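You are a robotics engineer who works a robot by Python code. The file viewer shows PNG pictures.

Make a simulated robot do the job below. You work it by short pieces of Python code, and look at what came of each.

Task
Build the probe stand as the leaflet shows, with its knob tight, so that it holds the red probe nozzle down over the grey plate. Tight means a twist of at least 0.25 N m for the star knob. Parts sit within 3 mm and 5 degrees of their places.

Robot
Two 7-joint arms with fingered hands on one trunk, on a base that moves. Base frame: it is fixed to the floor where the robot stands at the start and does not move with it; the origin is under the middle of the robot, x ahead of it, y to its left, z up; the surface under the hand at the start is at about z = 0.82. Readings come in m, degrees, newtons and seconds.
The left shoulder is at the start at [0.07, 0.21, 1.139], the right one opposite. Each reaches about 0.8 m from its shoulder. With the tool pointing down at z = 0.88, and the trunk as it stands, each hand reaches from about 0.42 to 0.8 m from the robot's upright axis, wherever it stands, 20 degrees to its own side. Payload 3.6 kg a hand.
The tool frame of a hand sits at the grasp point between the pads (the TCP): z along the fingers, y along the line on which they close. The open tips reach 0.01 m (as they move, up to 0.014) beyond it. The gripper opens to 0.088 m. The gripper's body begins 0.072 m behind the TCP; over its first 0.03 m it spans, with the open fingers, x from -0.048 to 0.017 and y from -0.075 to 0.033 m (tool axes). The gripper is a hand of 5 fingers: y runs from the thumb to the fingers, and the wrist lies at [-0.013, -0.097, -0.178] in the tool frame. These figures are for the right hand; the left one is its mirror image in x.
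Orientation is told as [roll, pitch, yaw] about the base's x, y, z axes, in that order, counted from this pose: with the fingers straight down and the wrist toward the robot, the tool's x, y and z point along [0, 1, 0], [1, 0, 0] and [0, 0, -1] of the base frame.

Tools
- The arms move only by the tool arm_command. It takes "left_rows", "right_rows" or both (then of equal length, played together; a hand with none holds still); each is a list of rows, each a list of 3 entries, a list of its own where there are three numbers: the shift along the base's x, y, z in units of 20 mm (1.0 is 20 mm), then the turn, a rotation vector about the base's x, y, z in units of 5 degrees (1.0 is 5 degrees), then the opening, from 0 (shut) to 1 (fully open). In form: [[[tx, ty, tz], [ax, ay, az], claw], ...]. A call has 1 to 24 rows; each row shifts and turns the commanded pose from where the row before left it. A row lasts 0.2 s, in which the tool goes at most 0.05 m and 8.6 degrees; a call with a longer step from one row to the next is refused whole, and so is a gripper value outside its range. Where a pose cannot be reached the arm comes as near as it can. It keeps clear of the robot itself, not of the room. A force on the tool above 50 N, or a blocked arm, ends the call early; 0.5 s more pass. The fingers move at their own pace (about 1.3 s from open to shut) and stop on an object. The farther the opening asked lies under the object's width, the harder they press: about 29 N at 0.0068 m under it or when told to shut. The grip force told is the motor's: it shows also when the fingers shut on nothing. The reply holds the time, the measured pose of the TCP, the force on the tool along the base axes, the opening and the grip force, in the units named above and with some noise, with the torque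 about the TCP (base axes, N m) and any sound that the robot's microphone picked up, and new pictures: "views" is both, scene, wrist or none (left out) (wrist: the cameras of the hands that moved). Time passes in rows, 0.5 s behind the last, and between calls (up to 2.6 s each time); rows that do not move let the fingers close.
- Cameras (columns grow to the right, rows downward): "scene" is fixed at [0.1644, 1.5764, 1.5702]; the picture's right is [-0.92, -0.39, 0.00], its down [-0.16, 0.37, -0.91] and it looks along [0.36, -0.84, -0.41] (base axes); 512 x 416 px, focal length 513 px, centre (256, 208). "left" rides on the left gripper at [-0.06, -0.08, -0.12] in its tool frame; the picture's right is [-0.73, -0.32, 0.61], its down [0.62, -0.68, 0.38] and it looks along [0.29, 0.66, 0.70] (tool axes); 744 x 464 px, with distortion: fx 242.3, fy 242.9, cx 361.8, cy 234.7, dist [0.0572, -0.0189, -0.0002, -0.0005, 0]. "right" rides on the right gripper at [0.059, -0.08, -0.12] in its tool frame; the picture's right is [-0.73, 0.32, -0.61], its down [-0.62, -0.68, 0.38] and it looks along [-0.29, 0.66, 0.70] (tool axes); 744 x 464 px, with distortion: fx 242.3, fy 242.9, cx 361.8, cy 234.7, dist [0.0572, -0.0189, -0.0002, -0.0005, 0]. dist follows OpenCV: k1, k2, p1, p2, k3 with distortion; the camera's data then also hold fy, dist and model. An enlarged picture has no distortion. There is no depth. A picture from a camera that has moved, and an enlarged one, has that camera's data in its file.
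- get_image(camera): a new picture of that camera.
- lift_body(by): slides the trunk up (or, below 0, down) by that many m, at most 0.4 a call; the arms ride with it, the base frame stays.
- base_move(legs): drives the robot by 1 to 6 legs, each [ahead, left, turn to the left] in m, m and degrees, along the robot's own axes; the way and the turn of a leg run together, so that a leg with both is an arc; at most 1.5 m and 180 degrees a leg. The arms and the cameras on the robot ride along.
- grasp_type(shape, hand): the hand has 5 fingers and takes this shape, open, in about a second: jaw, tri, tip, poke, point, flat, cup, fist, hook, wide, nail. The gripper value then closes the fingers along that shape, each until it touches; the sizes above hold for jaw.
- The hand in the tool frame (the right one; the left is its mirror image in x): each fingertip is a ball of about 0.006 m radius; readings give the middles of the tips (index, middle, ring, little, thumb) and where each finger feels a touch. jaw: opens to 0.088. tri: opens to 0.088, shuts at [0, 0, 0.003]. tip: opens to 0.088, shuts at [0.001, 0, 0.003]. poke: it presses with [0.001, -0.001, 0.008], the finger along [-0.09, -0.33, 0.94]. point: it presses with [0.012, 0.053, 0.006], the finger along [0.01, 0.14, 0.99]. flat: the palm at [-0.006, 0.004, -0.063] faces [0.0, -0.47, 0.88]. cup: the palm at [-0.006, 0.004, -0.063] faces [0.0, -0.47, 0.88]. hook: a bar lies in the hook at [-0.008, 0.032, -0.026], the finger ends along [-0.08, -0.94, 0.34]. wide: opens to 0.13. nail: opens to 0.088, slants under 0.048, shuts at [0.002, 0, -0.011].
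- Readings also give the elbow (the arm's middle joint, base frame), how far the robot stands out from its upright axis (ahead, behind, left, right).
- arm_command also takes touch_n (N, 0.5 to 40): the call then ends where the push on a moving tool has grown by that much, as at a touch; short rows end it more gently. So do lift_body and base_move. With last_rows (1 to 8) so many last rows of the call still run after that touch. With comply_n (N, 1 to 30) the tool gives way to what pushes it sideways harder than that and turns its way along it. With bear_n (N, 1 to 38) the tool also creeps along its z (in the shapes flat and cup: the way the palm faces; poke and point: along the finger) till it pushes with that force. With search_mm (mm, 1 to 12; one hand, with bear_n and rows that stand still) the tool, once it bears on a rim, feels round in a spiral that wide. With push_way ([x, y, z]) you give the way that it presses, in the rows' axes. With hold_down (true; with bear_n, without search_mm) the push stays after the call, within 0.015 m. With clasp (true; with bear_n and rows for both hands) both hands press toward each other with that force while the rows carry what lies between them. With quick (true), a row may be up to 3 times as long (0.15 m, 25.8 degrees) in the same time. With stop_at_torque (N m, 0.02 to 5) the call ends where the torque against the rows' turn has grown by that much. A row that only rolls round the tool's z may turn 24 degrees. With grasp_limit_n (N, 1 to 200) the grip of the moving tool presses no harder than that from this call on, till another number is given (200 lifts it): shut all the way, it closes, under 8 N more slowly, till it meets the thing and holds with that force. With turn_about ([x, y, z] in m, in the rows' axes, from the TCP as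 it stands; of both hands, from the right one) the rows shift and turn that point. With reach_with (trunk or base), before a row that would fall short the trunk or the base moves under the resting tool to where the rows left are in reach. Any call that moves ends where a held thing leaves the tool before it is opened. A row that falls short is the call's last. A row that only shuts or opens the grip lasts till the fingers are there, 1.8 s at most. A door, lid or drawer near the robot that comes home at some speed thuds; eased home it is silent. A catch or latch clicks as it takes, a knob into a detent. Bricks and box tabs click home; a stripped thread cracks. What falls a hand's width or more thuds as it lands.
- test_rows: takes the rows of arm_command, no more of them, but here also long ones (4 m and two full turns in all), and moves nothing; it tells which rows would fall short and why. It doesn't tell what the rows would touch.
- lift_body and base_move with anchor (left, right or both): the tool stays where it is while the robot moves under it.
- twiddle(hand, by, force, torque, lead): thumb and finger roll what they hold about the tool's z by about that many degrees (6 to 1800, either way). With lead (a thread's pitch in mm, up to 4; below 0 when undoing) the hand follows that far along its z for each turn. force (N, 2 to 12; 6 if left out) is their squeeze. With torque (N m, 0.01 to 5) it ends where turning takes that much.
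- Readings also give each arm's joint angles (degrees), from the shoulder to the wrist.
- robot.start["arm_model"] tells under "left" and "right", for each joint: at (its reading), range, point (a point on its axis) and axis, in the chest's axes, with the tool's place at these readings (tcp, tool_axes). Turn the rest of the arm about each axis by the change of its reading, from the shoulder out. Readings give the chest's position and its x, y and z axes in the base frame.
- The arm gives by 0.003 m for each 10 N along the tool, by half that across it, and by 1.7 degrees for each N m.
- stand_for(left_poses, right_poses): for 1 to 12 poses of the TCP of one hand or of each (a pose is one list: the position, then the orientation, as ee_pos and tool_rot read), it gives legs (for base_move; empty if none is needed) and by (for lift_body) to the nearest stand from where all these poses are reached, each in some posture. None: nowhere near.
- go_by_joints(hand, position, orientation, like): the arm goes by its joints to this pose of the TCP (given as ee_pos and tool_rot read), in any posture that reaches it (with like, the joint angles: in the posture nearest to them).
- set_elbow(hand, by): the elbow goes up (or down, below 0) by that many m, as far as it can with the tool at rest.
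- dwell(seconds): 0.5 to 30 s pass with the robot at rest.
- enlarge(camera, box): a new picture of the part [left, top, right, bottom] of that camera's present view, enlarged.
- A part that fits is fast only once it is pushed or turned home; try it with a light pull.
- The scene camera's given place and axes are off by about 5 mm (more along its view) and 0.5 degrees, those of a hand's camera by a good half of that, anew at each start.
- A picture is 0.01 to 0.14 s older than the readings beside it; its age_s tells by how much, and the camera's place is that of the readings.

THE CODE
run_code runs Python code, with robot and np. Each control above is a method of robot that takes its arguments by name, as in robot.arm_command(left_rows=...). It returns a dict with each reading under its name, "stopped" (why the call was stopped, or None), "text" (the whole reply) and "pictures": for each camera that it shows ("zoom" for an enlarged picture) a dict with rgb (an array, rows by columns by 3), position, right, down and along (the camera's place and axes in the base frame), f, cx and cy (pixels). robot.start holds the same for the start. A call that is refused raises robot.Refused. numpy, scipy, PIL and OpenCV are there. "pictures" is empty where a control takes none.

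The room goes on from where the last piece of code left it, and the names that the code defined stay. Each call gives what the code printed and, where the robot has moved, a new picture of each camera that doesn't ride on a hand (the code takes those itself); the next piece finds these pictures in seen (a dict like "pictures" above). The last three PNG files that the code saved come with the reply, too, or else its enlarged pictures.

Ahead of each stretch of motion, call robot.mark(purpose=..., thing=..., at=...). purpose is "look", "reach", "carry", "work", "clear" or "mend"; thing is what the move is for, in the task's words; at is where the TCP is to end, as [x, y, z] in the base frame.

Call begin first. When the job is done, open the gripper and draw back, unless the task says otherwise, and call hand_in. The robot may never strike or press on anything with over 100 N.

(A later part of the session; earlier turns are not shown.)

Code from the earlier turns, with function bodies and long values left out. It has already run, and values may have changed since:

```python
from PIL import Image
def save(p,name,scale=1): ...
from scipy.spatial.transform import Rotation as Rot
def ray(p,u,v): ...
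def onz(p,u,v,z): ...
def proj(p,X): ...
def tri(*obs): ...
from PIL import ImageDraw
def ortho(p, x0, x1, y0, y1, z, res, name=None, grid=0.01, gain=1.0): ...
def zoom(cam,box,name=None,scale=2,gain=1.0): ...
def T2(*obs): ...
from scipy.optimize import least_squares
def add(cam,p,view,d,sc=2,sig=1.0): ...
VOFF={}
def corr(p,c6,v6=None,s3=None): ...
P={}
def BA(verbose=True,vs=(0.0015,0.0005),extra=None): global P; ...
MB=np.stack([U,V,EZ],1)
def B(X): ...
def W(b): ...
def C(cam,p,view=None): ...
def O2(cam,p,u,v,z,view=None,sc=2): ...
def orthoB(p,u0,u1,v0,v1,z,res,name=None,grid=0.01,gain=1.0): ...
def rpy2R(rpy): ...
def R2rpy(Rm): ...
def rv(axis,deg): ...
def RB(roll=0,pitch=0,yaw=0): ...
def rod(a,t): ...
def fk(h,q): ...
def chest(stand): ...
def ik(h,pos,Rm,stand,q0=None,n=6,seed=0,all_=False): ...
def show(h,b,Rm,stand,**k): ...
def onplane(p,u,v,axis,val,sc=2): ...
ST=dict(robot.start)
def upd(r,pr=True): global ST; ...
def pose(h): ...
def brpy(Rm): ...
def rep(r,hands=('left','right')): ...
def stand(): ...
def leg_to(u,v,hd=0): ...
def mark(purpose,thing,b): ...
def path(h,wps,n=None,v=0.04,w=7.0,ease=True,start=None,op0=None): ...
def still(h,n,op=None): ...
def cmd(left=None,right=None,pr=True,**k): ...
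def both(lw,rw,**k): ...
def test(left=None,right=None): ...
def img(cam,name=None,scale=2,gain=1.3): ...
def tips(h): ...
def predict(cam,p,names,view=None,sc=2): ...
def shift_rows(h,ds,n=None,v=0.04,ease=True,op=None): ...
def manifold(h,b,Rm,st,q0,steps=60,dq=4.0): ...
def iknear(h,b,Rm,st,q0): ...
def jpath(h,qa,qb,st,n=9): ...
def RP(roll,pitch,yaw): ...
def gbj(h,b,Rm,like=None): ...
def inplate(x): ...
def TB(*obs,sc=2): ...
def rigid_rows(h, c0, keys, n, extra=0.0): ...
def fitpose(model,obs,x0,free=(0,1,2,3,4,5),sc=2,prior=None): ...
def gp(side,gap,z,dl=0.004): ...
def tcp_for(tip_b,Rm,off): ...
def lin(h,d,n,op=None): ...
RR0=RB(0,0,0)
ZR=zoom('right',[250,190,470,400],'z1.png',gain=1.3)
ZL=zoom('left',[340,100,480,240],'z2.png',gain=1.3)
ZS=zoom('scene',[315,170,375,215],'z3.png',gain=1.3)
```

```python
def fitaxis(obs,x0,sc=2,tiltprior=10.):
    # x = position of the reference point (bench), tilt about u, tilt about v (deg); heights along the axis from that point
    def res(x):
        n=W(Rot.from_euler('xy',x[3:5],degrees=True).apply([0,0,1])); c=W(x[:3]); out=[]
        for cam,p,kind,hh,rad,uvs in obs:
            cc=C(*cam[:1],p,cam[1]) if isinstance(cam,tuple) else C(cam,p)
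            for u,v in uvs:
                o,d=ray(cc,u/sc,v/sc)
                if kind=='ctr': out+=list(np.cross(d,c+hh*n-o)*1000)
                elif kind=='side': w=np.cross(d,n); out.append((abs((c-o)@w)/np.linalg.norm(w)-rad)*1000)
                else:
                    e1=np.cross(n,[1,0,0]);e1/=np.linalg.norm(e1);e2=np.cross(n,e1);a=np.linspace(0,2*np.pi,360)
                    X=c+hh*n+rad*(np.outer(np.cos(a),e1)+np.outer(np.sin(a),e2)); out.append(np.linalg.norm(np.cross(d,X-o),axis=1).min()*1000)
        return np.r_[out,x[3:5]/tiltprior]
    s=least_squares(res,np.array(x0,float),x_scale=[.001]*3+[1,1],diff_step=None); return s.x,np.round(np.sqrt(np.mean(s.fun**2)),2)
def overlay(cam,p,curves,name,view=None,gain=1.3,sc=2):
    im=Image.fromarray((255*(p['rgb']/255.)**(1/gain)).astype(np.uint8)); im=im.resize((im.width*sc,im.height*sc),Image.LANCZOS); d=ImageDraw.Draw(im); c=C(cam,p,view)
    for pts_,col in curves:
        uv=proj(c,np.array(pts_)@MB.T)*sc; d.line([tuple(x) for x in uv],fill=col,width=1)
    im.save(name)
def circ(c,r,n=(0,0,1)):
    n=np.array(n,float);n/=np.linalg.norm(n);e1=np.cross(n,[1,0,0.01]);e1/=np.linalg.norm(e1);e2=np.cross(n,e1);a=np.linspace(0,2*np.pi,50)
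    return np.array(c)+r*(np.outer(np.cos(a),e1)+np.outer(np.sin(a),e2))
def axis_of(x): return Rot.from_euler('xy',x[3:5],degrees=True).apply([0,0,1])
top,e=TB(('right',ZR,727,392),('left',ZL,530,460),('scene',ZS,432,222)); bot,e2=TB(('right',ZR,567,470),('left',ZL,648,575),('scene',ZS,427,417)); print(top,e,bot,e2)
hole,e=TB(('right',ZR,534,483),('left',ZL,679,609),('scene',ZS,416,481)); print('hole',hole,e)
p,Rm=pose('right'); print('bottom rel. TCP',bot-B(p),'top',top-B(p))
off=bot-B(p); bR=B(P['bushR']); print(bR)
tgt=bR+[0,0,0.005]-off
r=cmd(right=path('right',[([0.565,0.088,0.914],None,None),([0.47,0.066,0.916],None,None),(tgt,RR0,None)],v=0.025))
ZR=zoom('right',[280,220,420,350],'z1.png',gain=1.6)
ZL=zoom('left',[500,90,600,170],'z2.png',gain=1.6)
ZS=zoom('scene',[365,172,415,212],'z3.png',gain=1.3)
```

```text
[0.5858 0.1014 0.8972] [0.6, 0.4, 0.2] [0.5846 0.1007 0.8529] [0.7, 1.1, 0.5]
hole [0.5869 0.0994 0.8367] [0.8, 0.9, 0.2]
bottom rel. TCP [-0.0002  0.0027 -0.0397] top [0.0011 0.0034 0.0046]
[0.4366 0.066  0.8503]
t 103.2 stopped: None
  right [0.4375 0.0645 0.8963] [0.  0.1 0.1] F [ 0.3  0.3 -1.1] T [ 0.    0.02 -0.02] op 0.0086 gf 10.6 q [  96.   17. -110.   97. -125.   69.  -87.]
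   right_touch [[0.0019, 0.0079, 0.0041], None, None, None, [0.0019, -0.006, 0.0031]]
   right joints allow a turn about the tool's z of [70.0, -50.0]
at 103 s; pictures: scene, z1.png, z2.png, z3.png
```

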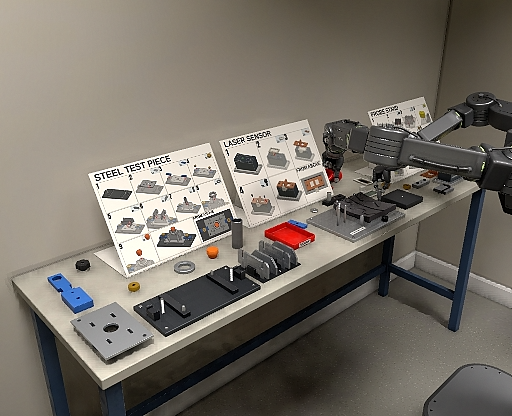

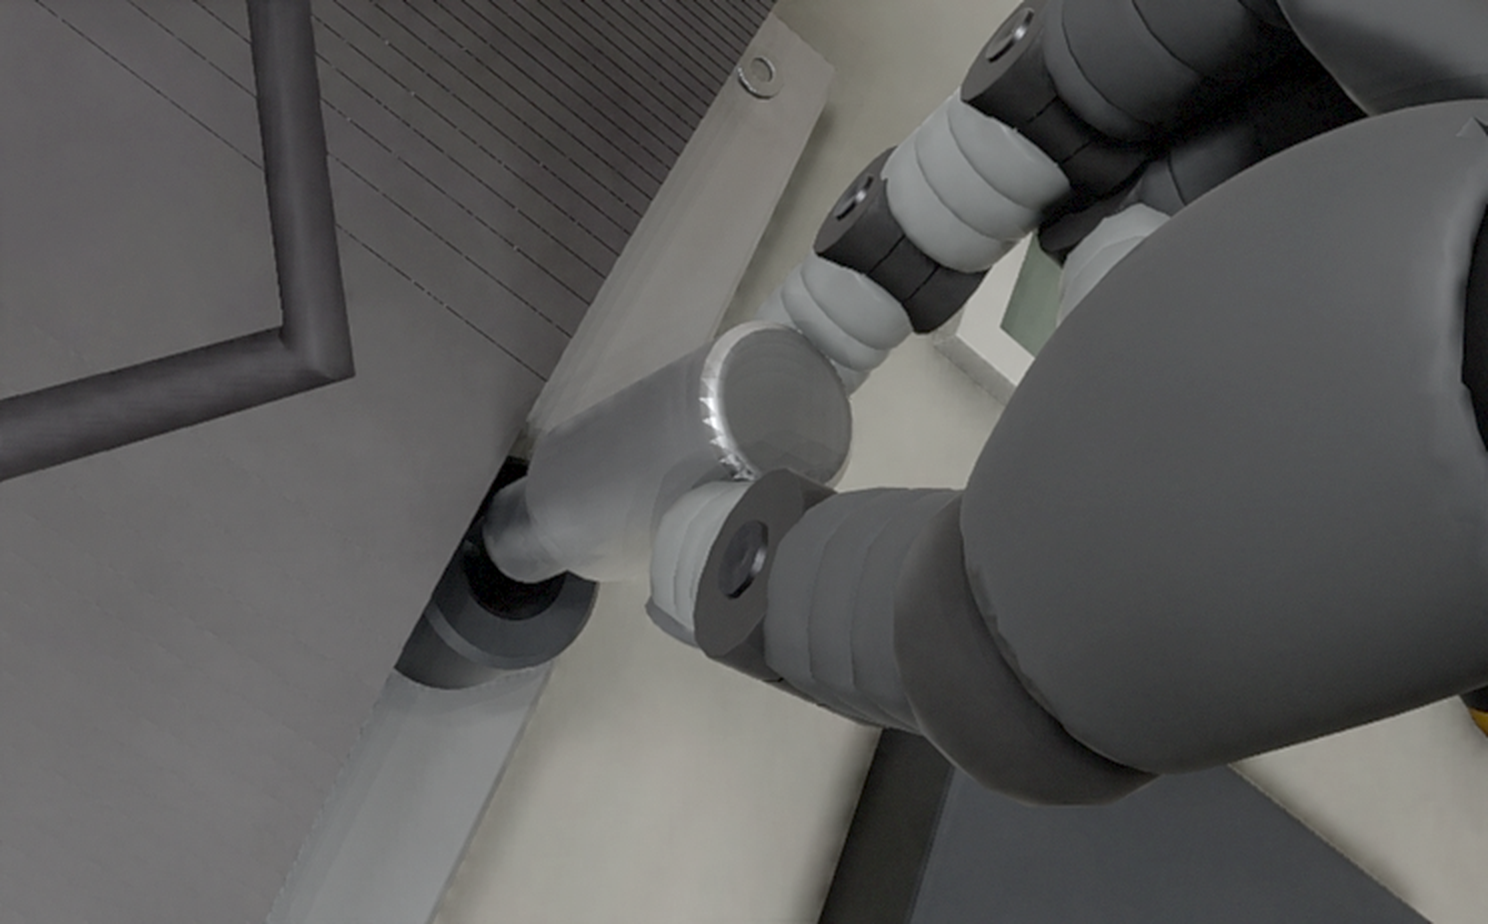

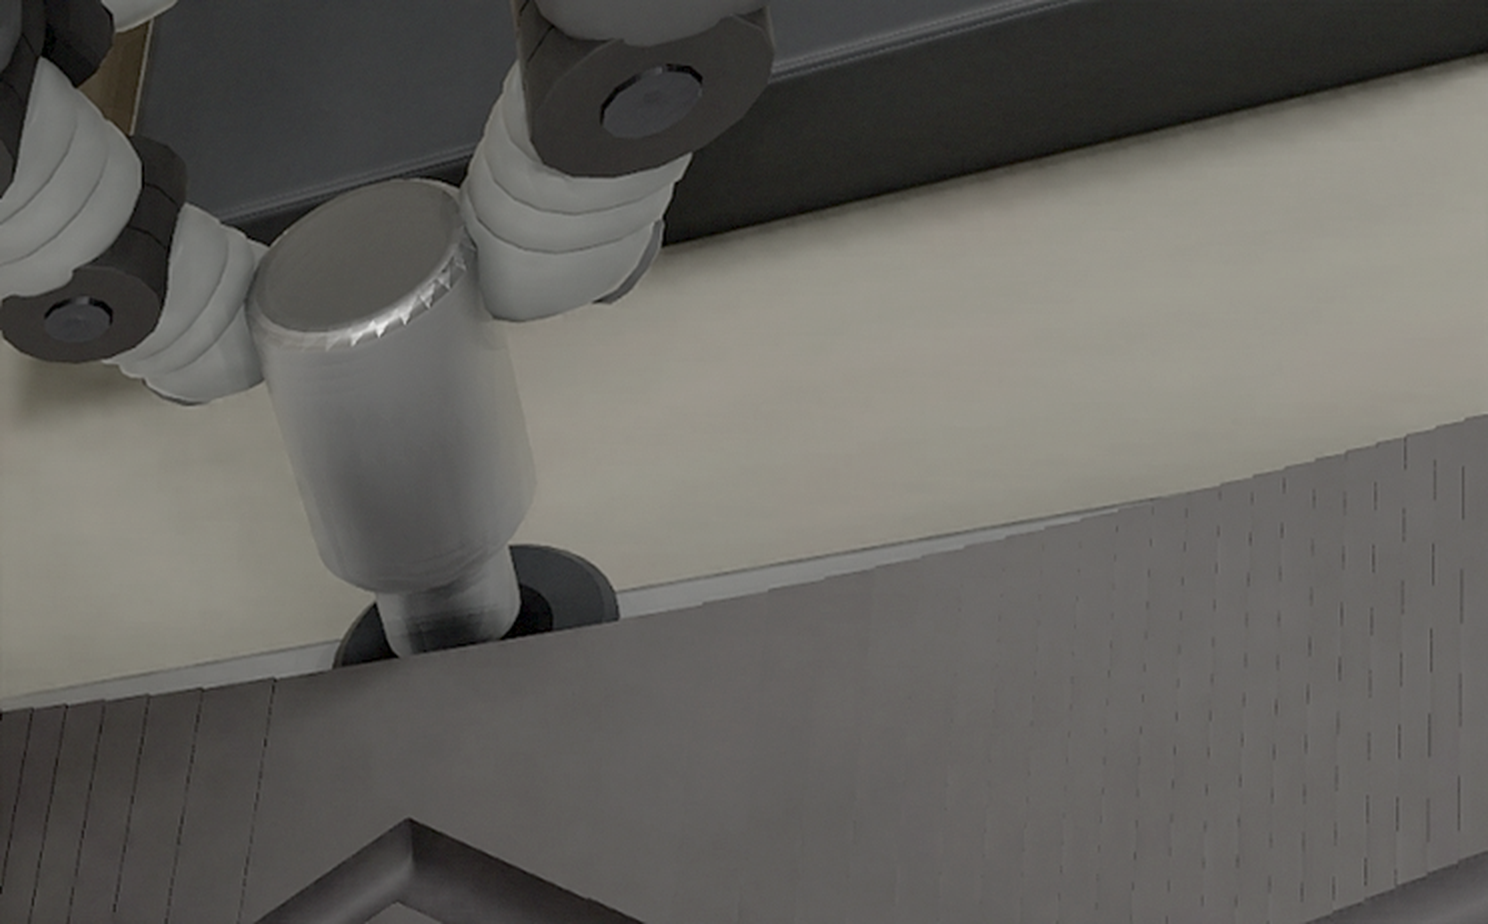

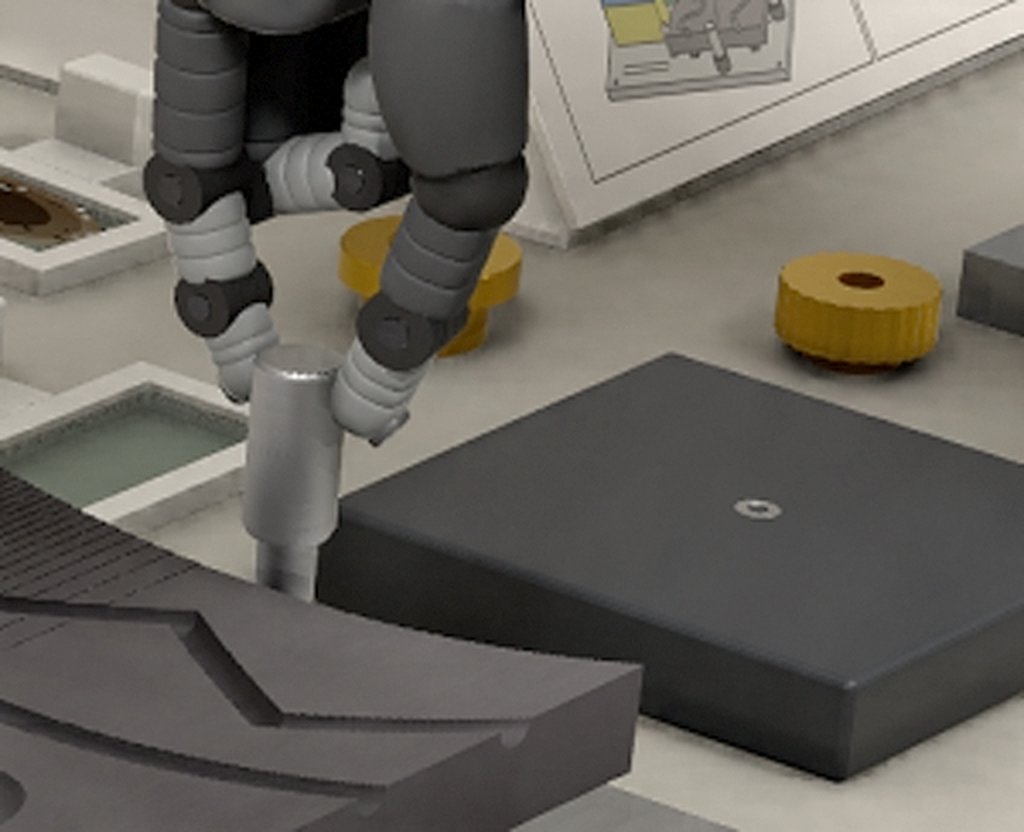

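```python
obs=[('right',ZR,'ctr',0.0445,0,[(785,402)]),('right',ZR,'circ',0.0007,0.005,[(483,530),(494,564),(528,583)]),('right',ZR,'side',0,0.008,[(560,420),(690,353),(630,580)]),
('left',ZL,'ctr',0.0445,0,[(360,258)]),('left',ZL,'side',0,0.008,[(270,400),(312,535),(517,380),(535,470)]),('left',ZL,'side',0,0.005,[(380,615),(517,580)]),
('scene',ZS,'ctr',0.0445,0,[(297,360)]),('scene',ZS,'side',0,0.005,[(257,570),(317,570)])]
x,e=fitaxis(obs,[0.437,0.067,0.856,0,0]); print(x,e)
obsb=[('right',ZR,'circ',0,0.0053,[(466,560),(480,600),(515,619),(548,610),(562,585)]),('right',ZR,'circ',-0.0005,0.0107,[(597,595),(575,643),(520,669),(470,658)]),('left',ZL,'circ',-0.0005,0.0107,[(333,664),(352,627),(540,545),(590,565),(619,610)]),('left',ZL,'circ',0,0.0053,[(540,593),(553,620)])]
xb,e=fitaxis(obsb,[0.437,0.066,0.85,0,0],tiltprior=0.1); print(xb,e, 'offset',xb[:3]-x[:3])
n=axis_of(x); cv=[(circ(x[:3],0.005,n),'red'),(circ(x[:3]+0.014*n,0.008,n),'red'),(circ(x[:3]+0.0445*n,0.007,n),'red'),(circ(xb[:3],0.0053),'lime'),(circ(xb[:3],0.0107),'lime')]
overlay('right',ZR,cv,'z1.png',gain=1.7);overlay('left',ZL,cv,'z2.png',gain=1.7)
```

```text
[ 0.4366  0.0696  0.8563 -0.0148  2.1168] 0.38
[ 0.4362  0.067   0.8508 -0.0002 -0.0019] 0.53 offset [-0.0003 -0.0027 -0.0054]
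at 103 s; pictures: z1.png, z2.png
```

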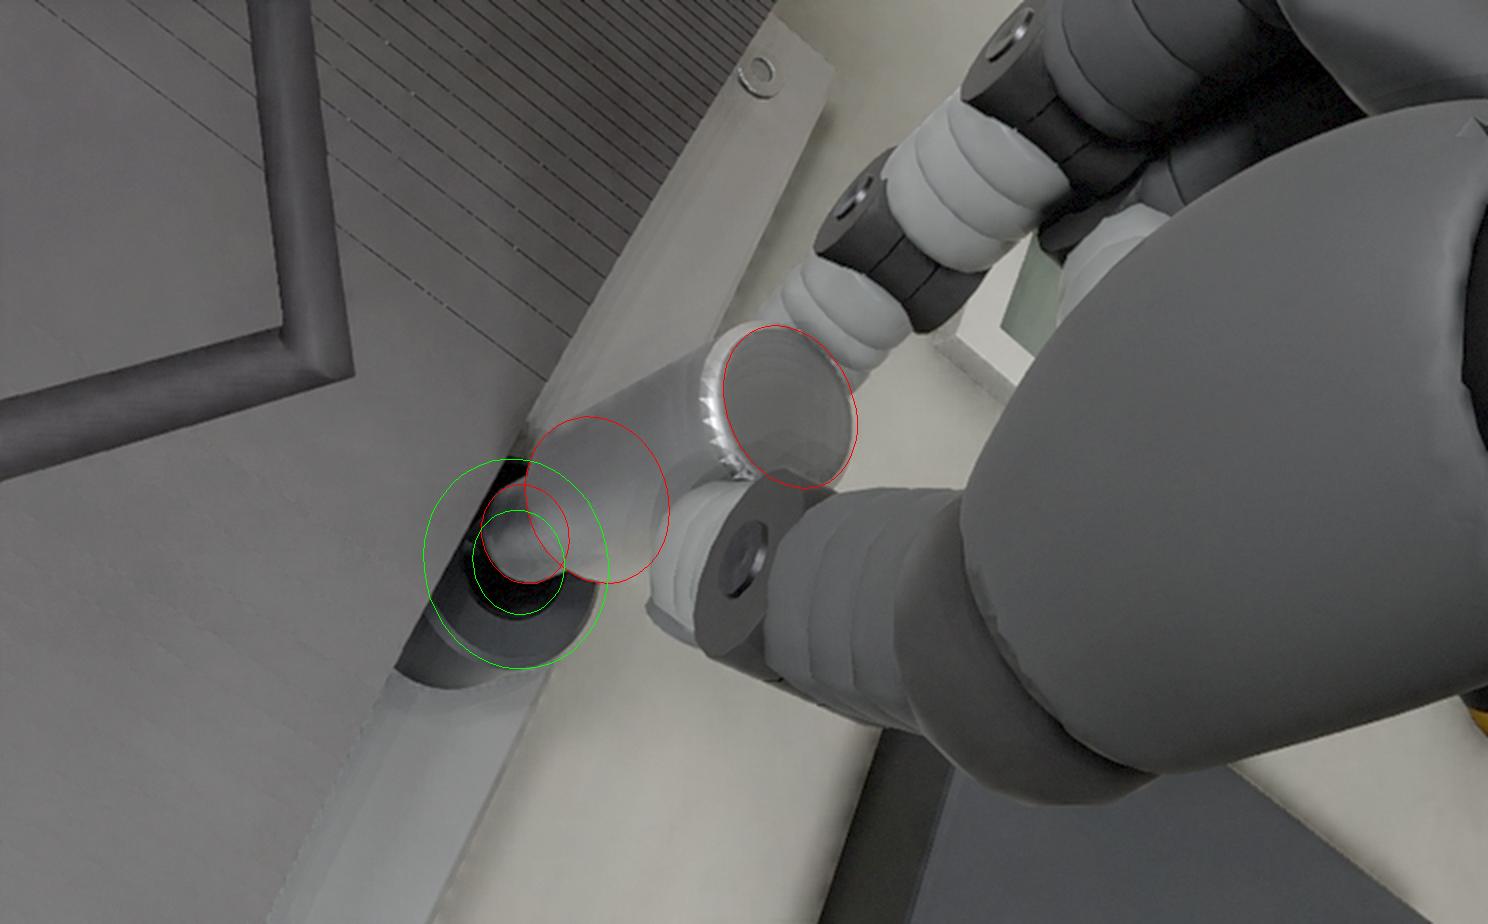

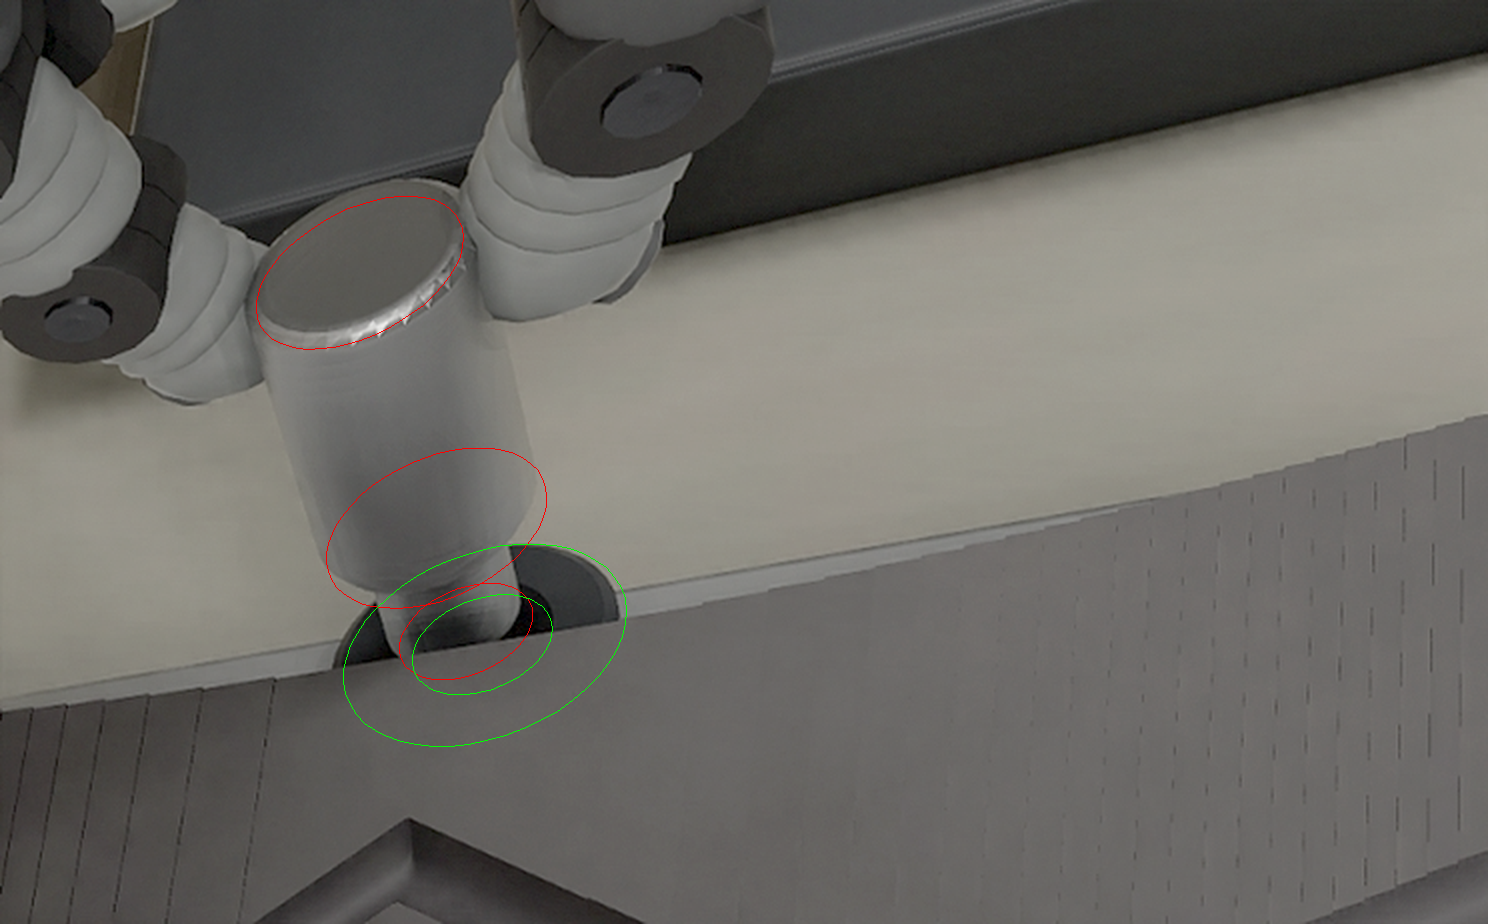

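```python
r=cmd(right=lin('right',[-0.0003,-0.0025,-0.004],2))
ZR=zoom('right',[300,255,400,325],'z1.png',gain=1.8)
ZL=zoom('left',[500,90,600,170],'z2.png',gain=1.6)
```

```text
t 103.9 stopped: None
  right [0.4369 0.0628 0.8931] [0.1 0.1 0.1] F [-1.  -0.4  0.2] T [0.03 0.01 0.02] op 0.0086 gf 9.4 q [  96.   17. -110.   97. -126.   69.  -87.]
   right_touch [[0.0023, 0.0074, 0.0033], None, None, None, [0.0021, -0.007, 0.0029]]
   right joints allow a turn about the tool's z of [70.0, -50.0]
at 104 s; pictures: scene, z1.png, z2.png
```

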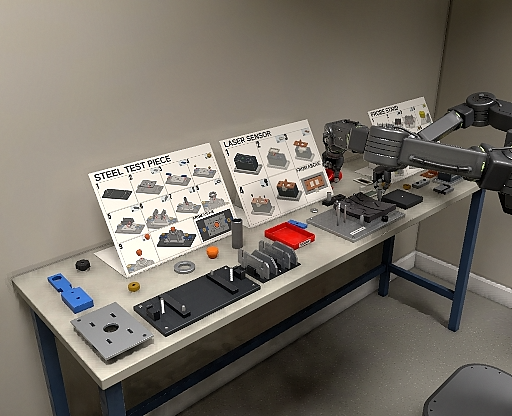

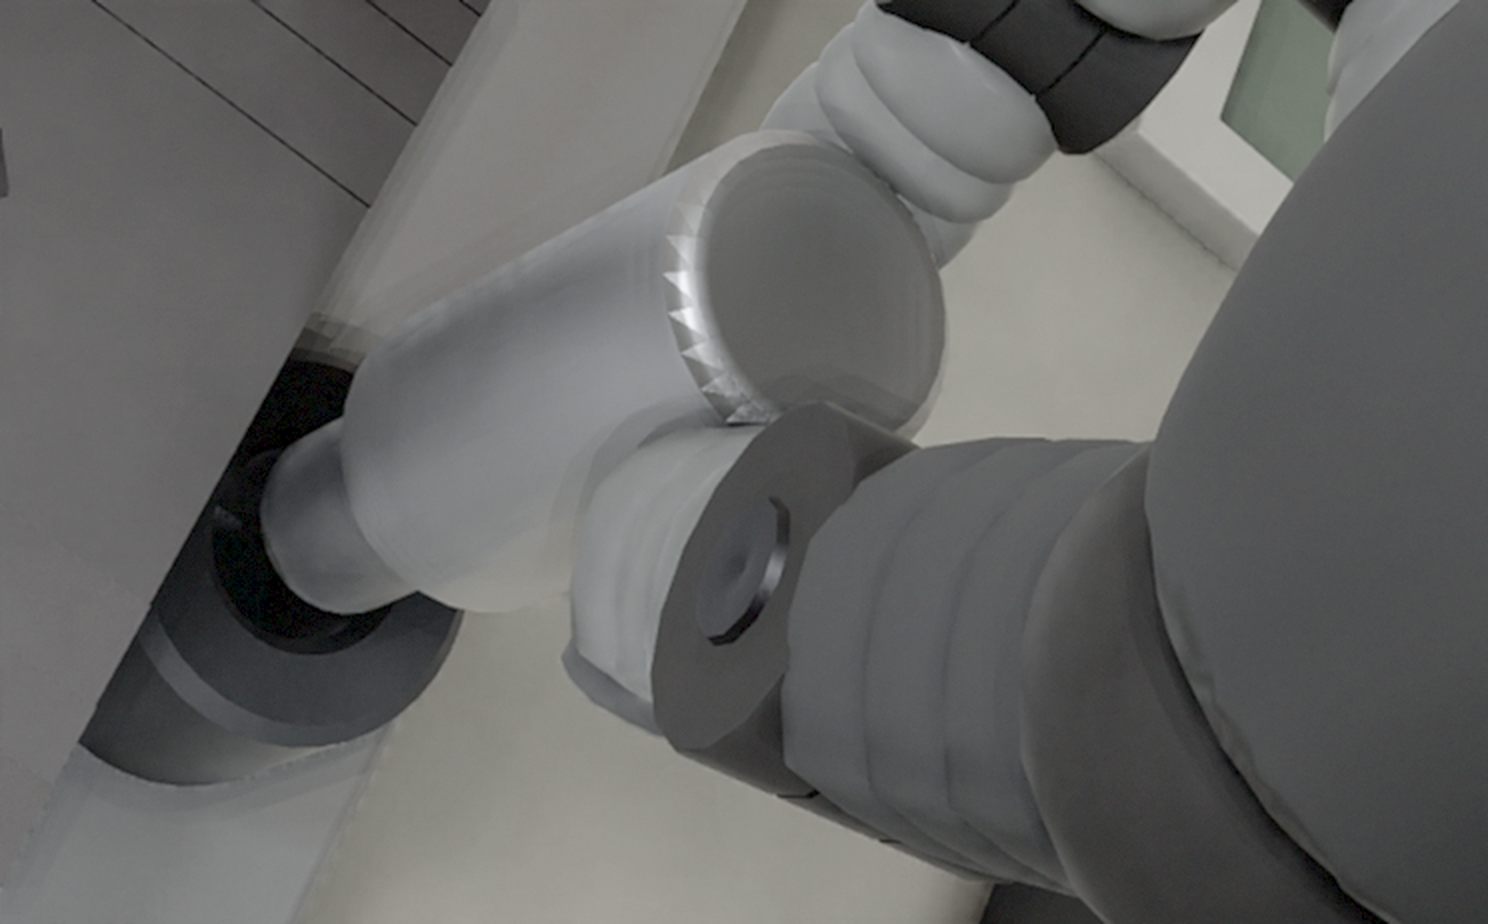

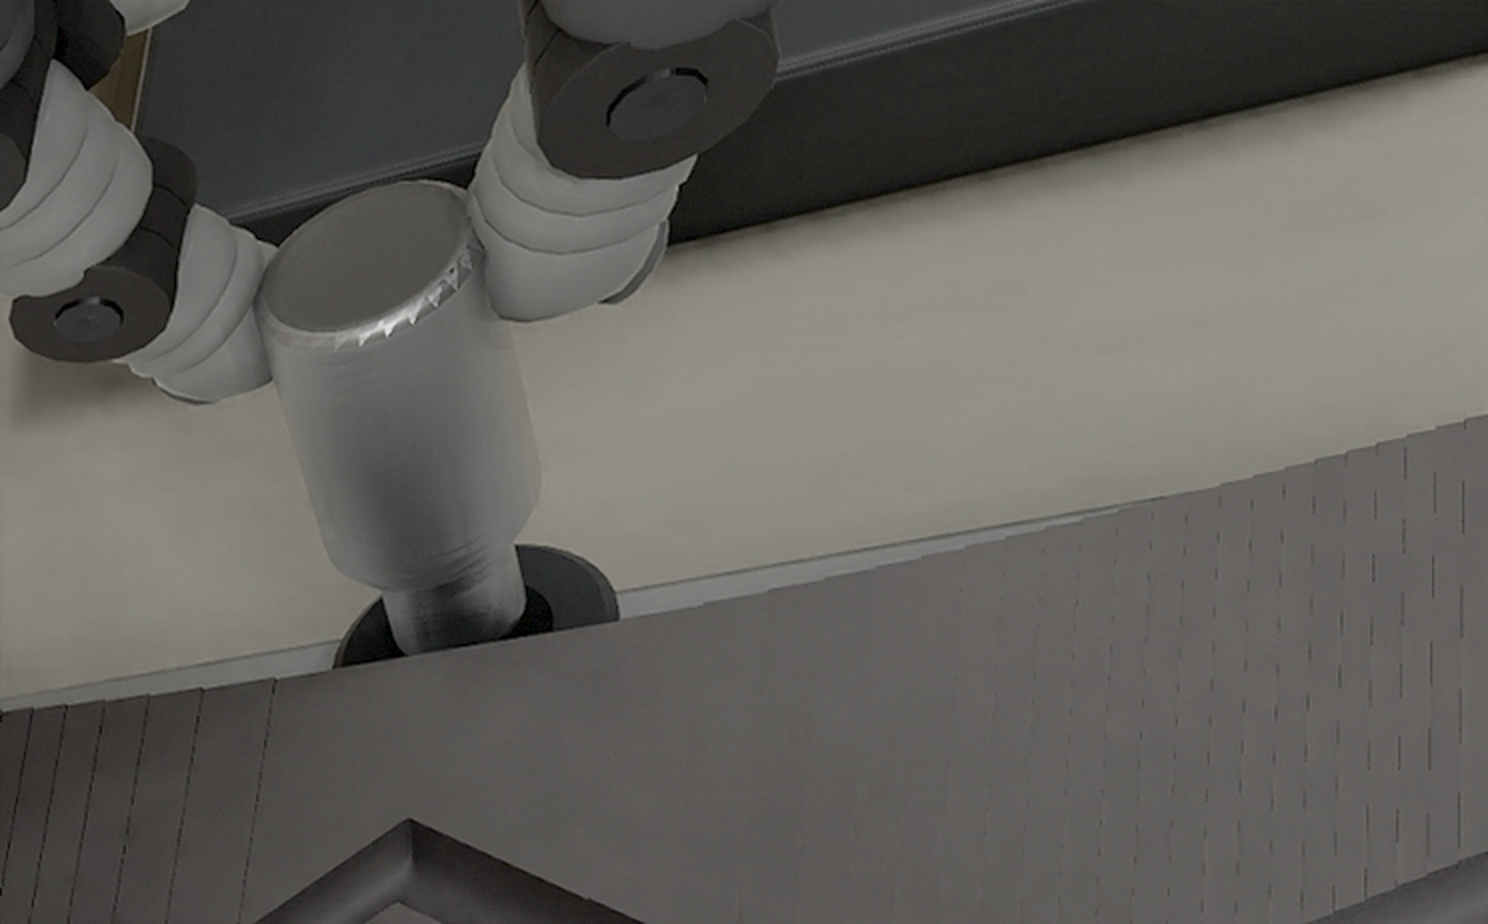

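```python
hc=O2('right',ZR,308,548,0.8498); sc_=O2('right',ZR,346,518,0.8498+0.0040); print(hc,sc_,hc-sc_)
d=hc-sc_; d[2]=0; d=np.clip(d,-0.0012,0.0012)
r=cmd(right=lin('right',d+[0,0,-0.002],1)+lin('right',[0,0,-0.0175],7),touch_n=3.5)
ZR=zoom('right',[300,255,400,325],'z1.png',gain=1.8)
```

```text
[0.4364 0.0658 0.8498] [0.4372 0.066  0.8538] [-0.0008 -0.0002 -0.004 ]
t 106.2 stopped: stopped in row 8 (right hand): the force on the tool changed by as much as was asked; the commanded pose now lies on the row's line, as far along as the tool got
  right [0.4355 0.0621 0.8777] [0.1 0.1 0.1] F [0.4 0.4 0.6] T [ 0.02 -0.04  0.01] op 0.0086 gf 10.2 q [  94.   17. -111.   96. -128.   68.  -86.]
   right_touch [[0.0013, 0.0077, 0.0043], None, None, None, [0.0031, -0.0068, 0.0038]]
   right joints allow a turn about the tool's z of [70.0, -50.0]
at 106 s; pictures: scene, z1.png
```

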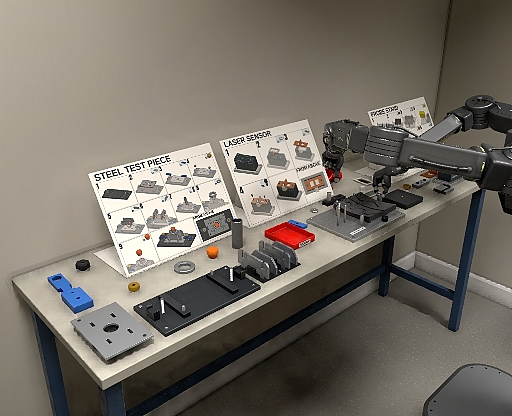

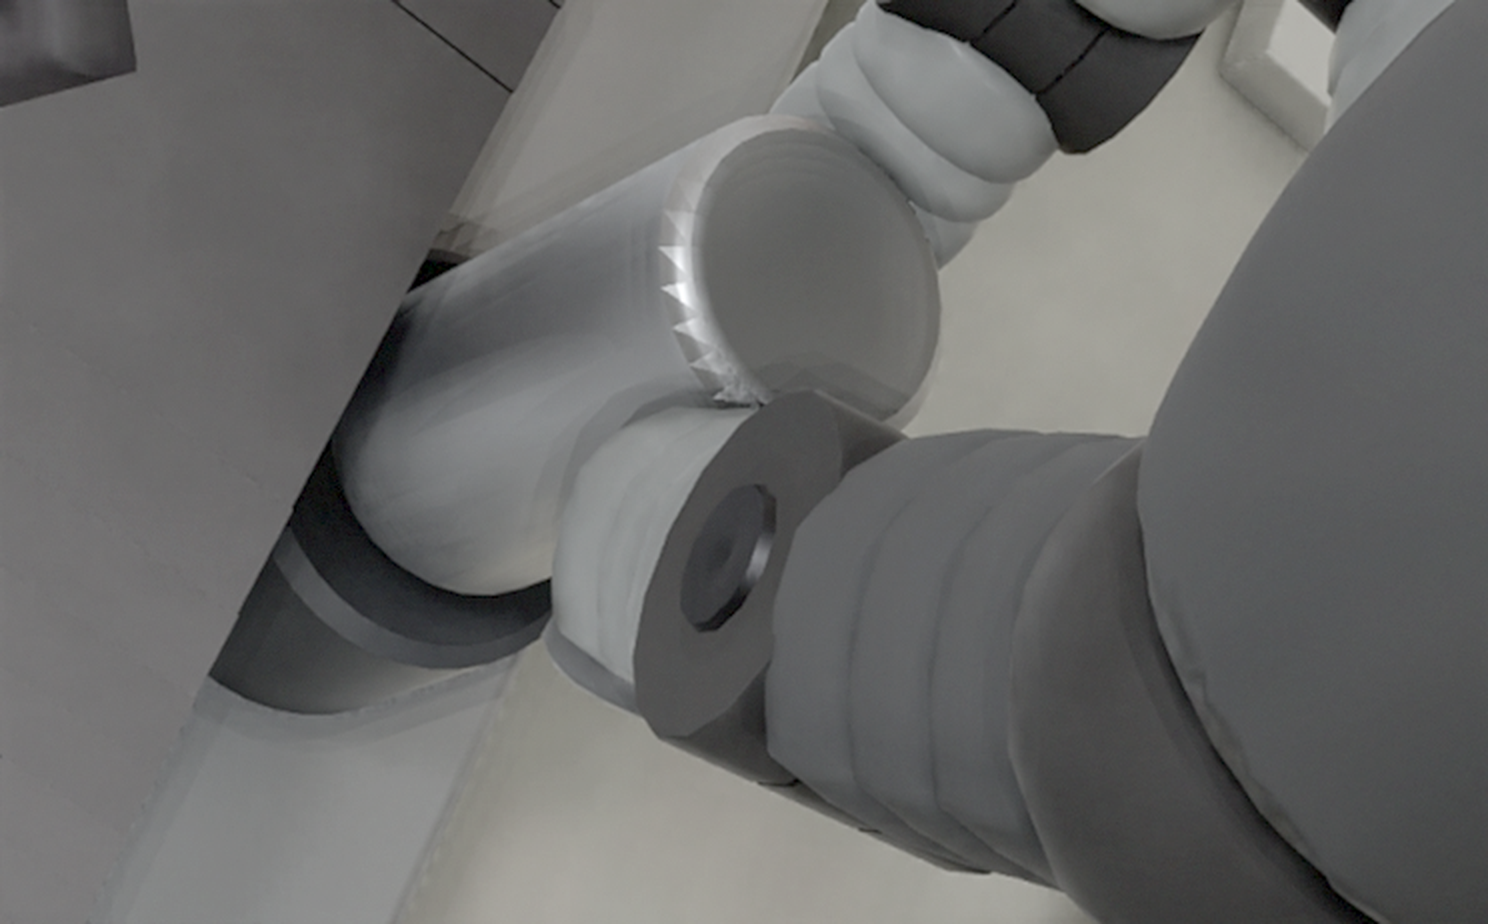

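```python
mark('clear','pin',[0.41,0.0,0.95])
r=cmd(right=still('right',1,0.3),pr=False)
pr=B(pose('right')[0]); RL45=RB(0,0,-45)
mark('reach','pin',[0.5866,0.160,0.864])
l,r_=both([([0.56,0.185,0.935],RL45,0.37),([0.5866,0.160,0.886],RL45,0.37)],[(pr+[0,-0.003,0.03],None,0.35),([0.41,-0.01,0.945],RB(12,0,22),0.5)],v=0.03)
r=cmd(l,r_)
ZL=zoom('left',[280,190,500,400],'z2.png',gain=1.3)
R7=img('right','r.png')
ZS=zoom('scene',[340,172,415,232],'z3.png',gain=1.3)
```

```text
t 110.7 stopped: None
  left [0.5858 0.1571 0.8852] [  0.1   0.  -45. ] F [ 0.5 -0.2  0.1] T [-0.03 -0.03 -0.01] op 0.0327 gf 0.1 q [  87.   16. -103.   40.  117.  -45.  -31.]
  right [ 0.4102 -0.0126  0.946 ] [12.1 -0.1 21.8] F [-0.2 -1.  -0.2] T [-0.04 -0.04  0.02] op 0.0427 gf 0.1 q [ 100.   44. -106.  112. -113.   47. -118.]
   left joints allow a turn about the tool's z of [10.0, -90.0]
   right joints allow a turn about the tool's z of [120.0, -20.0]
at 111 s; pictures: scene, z2.png, r.png, z3.png
```

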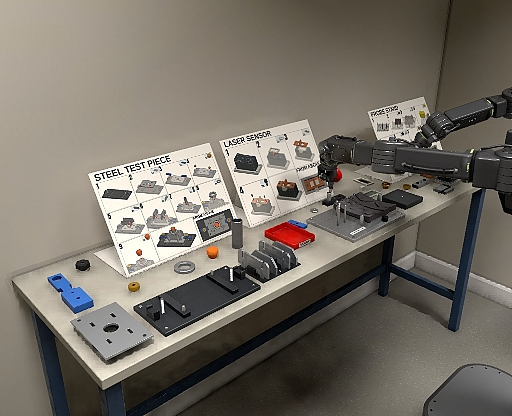

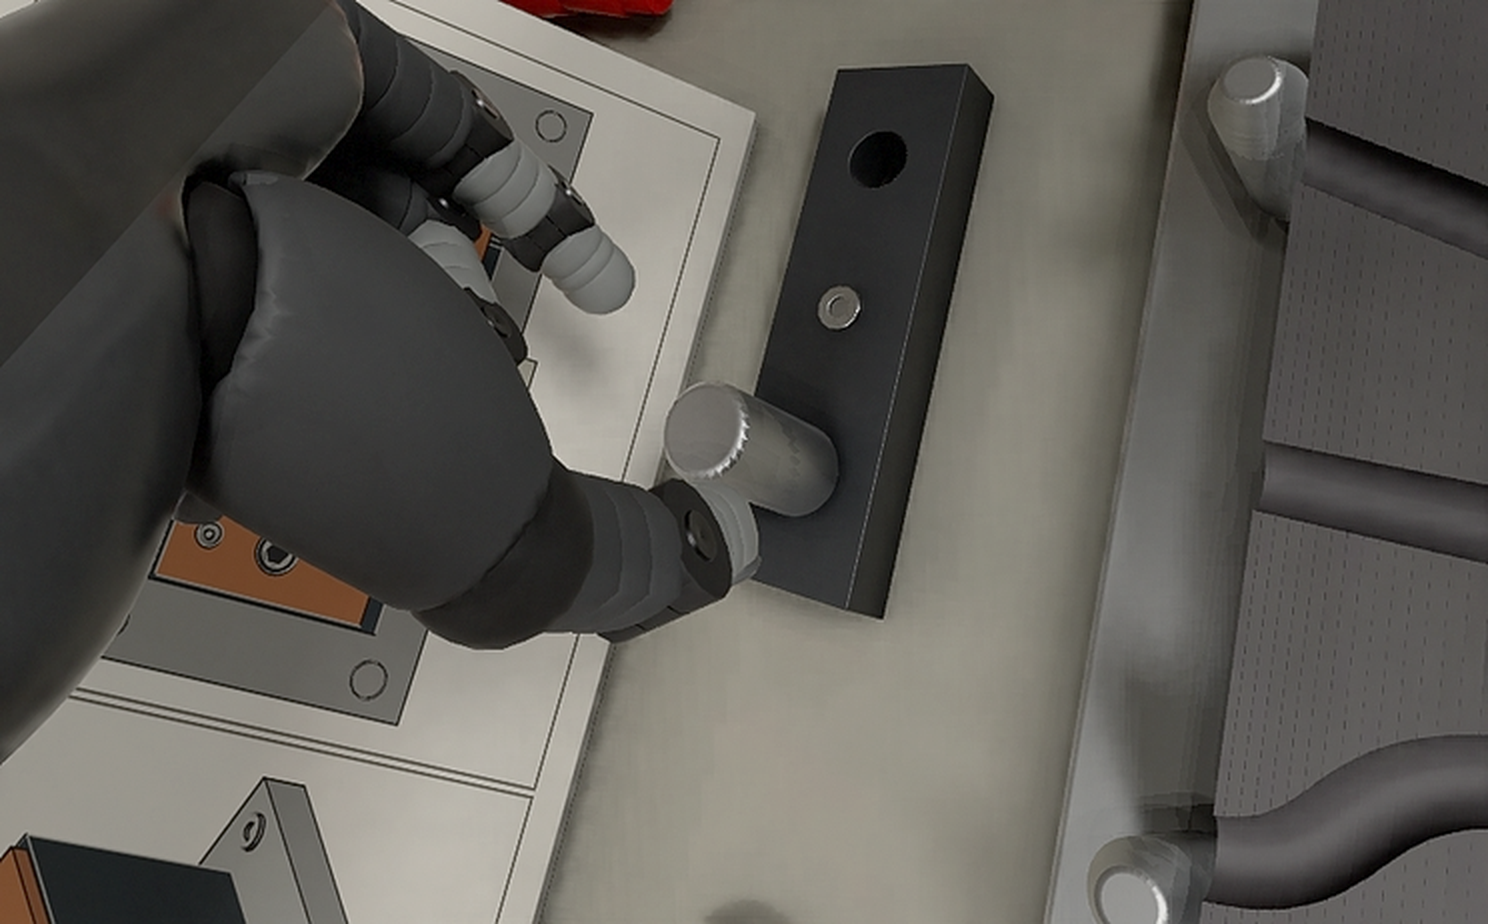

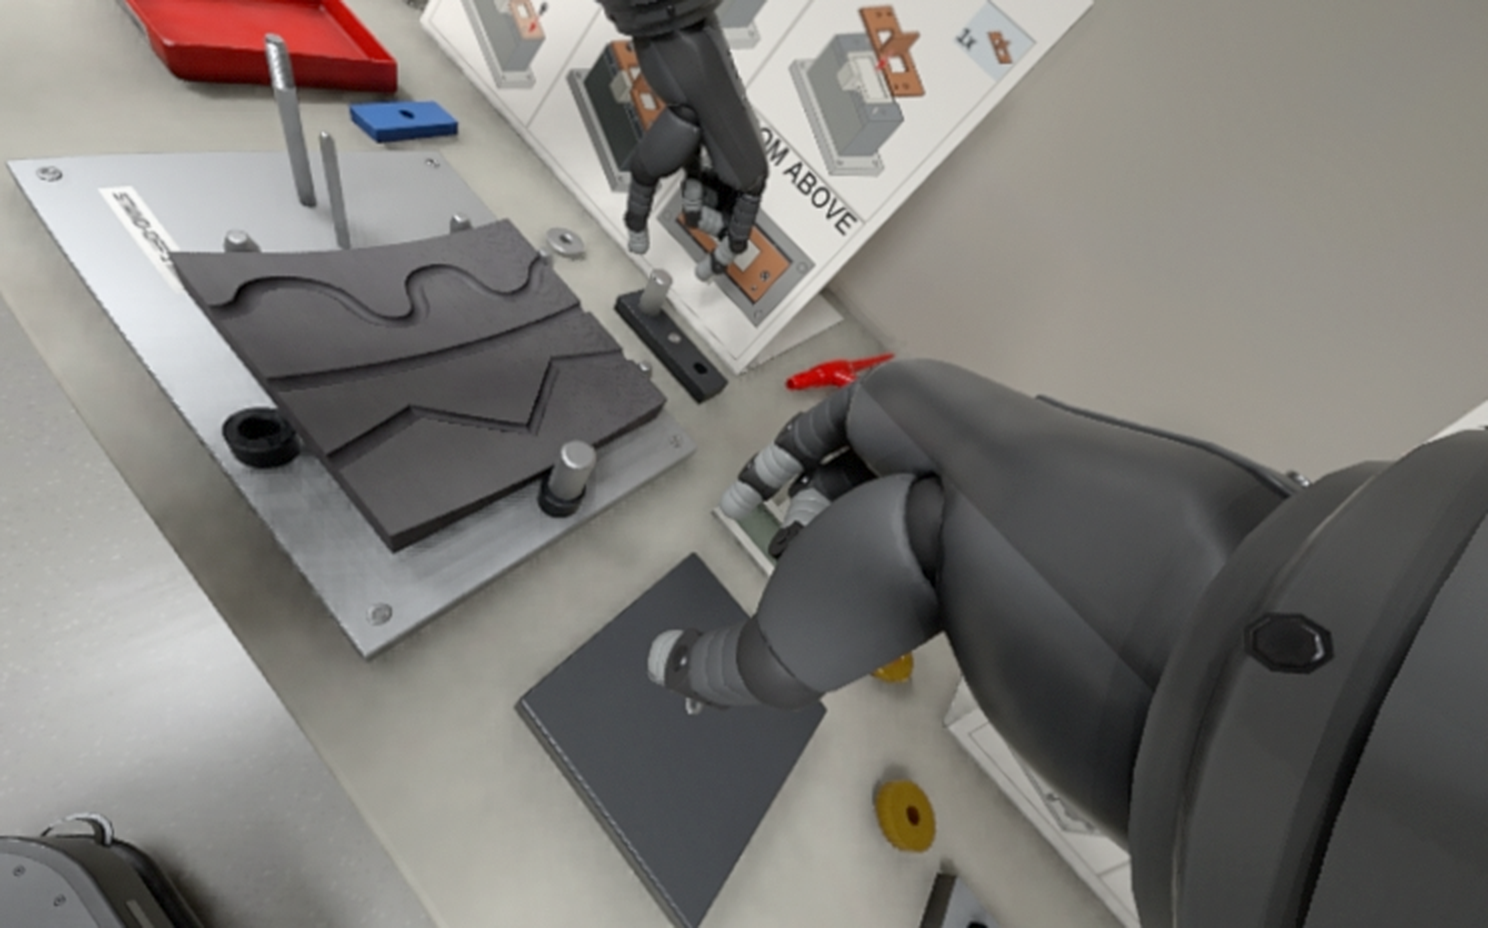

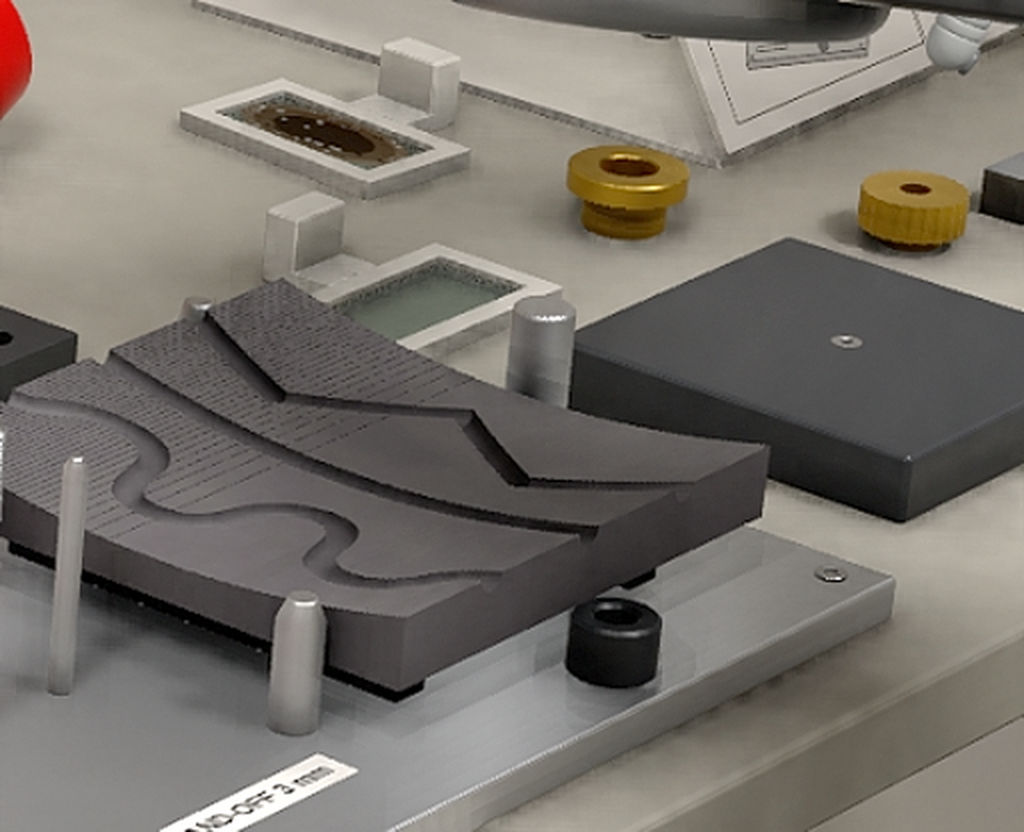

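```python
add('left',ZL,'L4',{'pinA_top':(703,430),'holdscrew':(838,307),'pinBR_top':(1251,79),'pinBL_top':(1131,897)},sig=2)
add('right',R7,'R6',{'screw_FL':(48,174),'screw_BL':(432,162),'screw_FR':(378,612),'screw_BR':(675,441),'bushF':(258,427),'stud_top':(274,38),'dowel_top':(326,135),'pinLF_top':(236,236),'pinLB_top':(459,219),'washer':(565,238),'pinA_top':(660,277),'holdscrew':(675,338),'nutR':(913,817),'blueclamp':(407,115),'nozzle':(792,383),'tail':(893,356)},sig=0.6)
BA()
for n in ['bushR','bushF','dowel_top','stud_top','pinA_top','washer','bush','screw_FR']: print(n,B(P[n]))
pa=O2('left',ZL,703,430,B(P['pinA_top'])[2]); print(pa)
r=cmd(left=path('left',[([pa[0],pa[1],0.8642],RL45,0.36)],v=0.012))
```

```text
rms px 0.5850274289012836
  big ('L0', 'plateFL', array([ 3.0458, -1.3323]))
  big ('S', 'stud_top', array([-1.4223, -2.0868]))
  big ('R1', 'plateBR', array([1.5283, 1.9959]))
  big ('L3', 'bush', array([-0.4905, -3.3965]))
left [-0.068   0.3708  0.0691] [-0.4154  1.3161 -5.9951]
right [-0.0555 -0.0987  0.0927] [-0.5866 -0.7441  3.296 ]
scene [-0.1235 -0.2753 -0.0002] [ 4.0713 -0.7554  2.3551]
L0 [0.0224 0.007  0.0372] [ 0.0568 -0.0193  0.3508]
L1 [ 0.0394 -0.0122 -0.024 ] [ 0.32    0.2066 -0.1979]
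L2 [-0.0077  0.0197 -0.0187] [-0.0925 -0.126  -0.0469]
L3 [-0.0088  0.074   0.0012] [-0.3544  0.4367 -0.0002]
L4 [-0.0118 -0.0076 -0.0166] [ 0.1055 -0.189  -0.0163]
R0 [-0.0456  0.0152 -0.0039] [-0.289   0.3279 -0.0216]
R1 [-0.0228  0.0658 -0.0221] [-0.262  -0.2481 -0.0138]
R2 [ 0.0789 -0.0555  0.0311] [-0.0189  0.3276  0.4226]
R3 [-0.0003 -0.0182 -0.0152] [ 0.2865 -0.144   0.0334]
R4 [-0.0195 -0.0444 -0.0476] [ 0.3082 -0.4376  0.1469]
R5 [ 0.0281 -0.0018  0.0199] [ 0.0169  0.409  -0.157 ]
R6 [-0.0162  0.0274  0.0042] [-0.0469 -0.5243 -0.5101]
bushR [0.4363 0.0663 0.8503]
bushF [0.3529 0.1505 0.8503]
dowel_top [0.4364 0.2575 0.8966]
stud_top [0.4362 0.2926 0.915 ]
pinA_top [0.5862 0.1604 0.8687]
washer [0.5793 0.246  0.8297]
bush [ 0.5381 -0.1238  0.8412]
screw_FR [0.3485 0.0622 0.8359]
[0.5862 0.1609 0.8687]
t 111.9 stopped: None
  left [0.5868 0.1638 0.8654] [  0.1  -0.  -45. ] F [0.4 0.2 0.2] T [ 0.01 -0.02  0.01] op 0.0322 gf 0.0 q [  84.   15. -102.   38.  117.  -44.  -34.]
   left joints allow a turn about the tool's z of [10.0, -90.0]
at 112 s; pictures: scene
```

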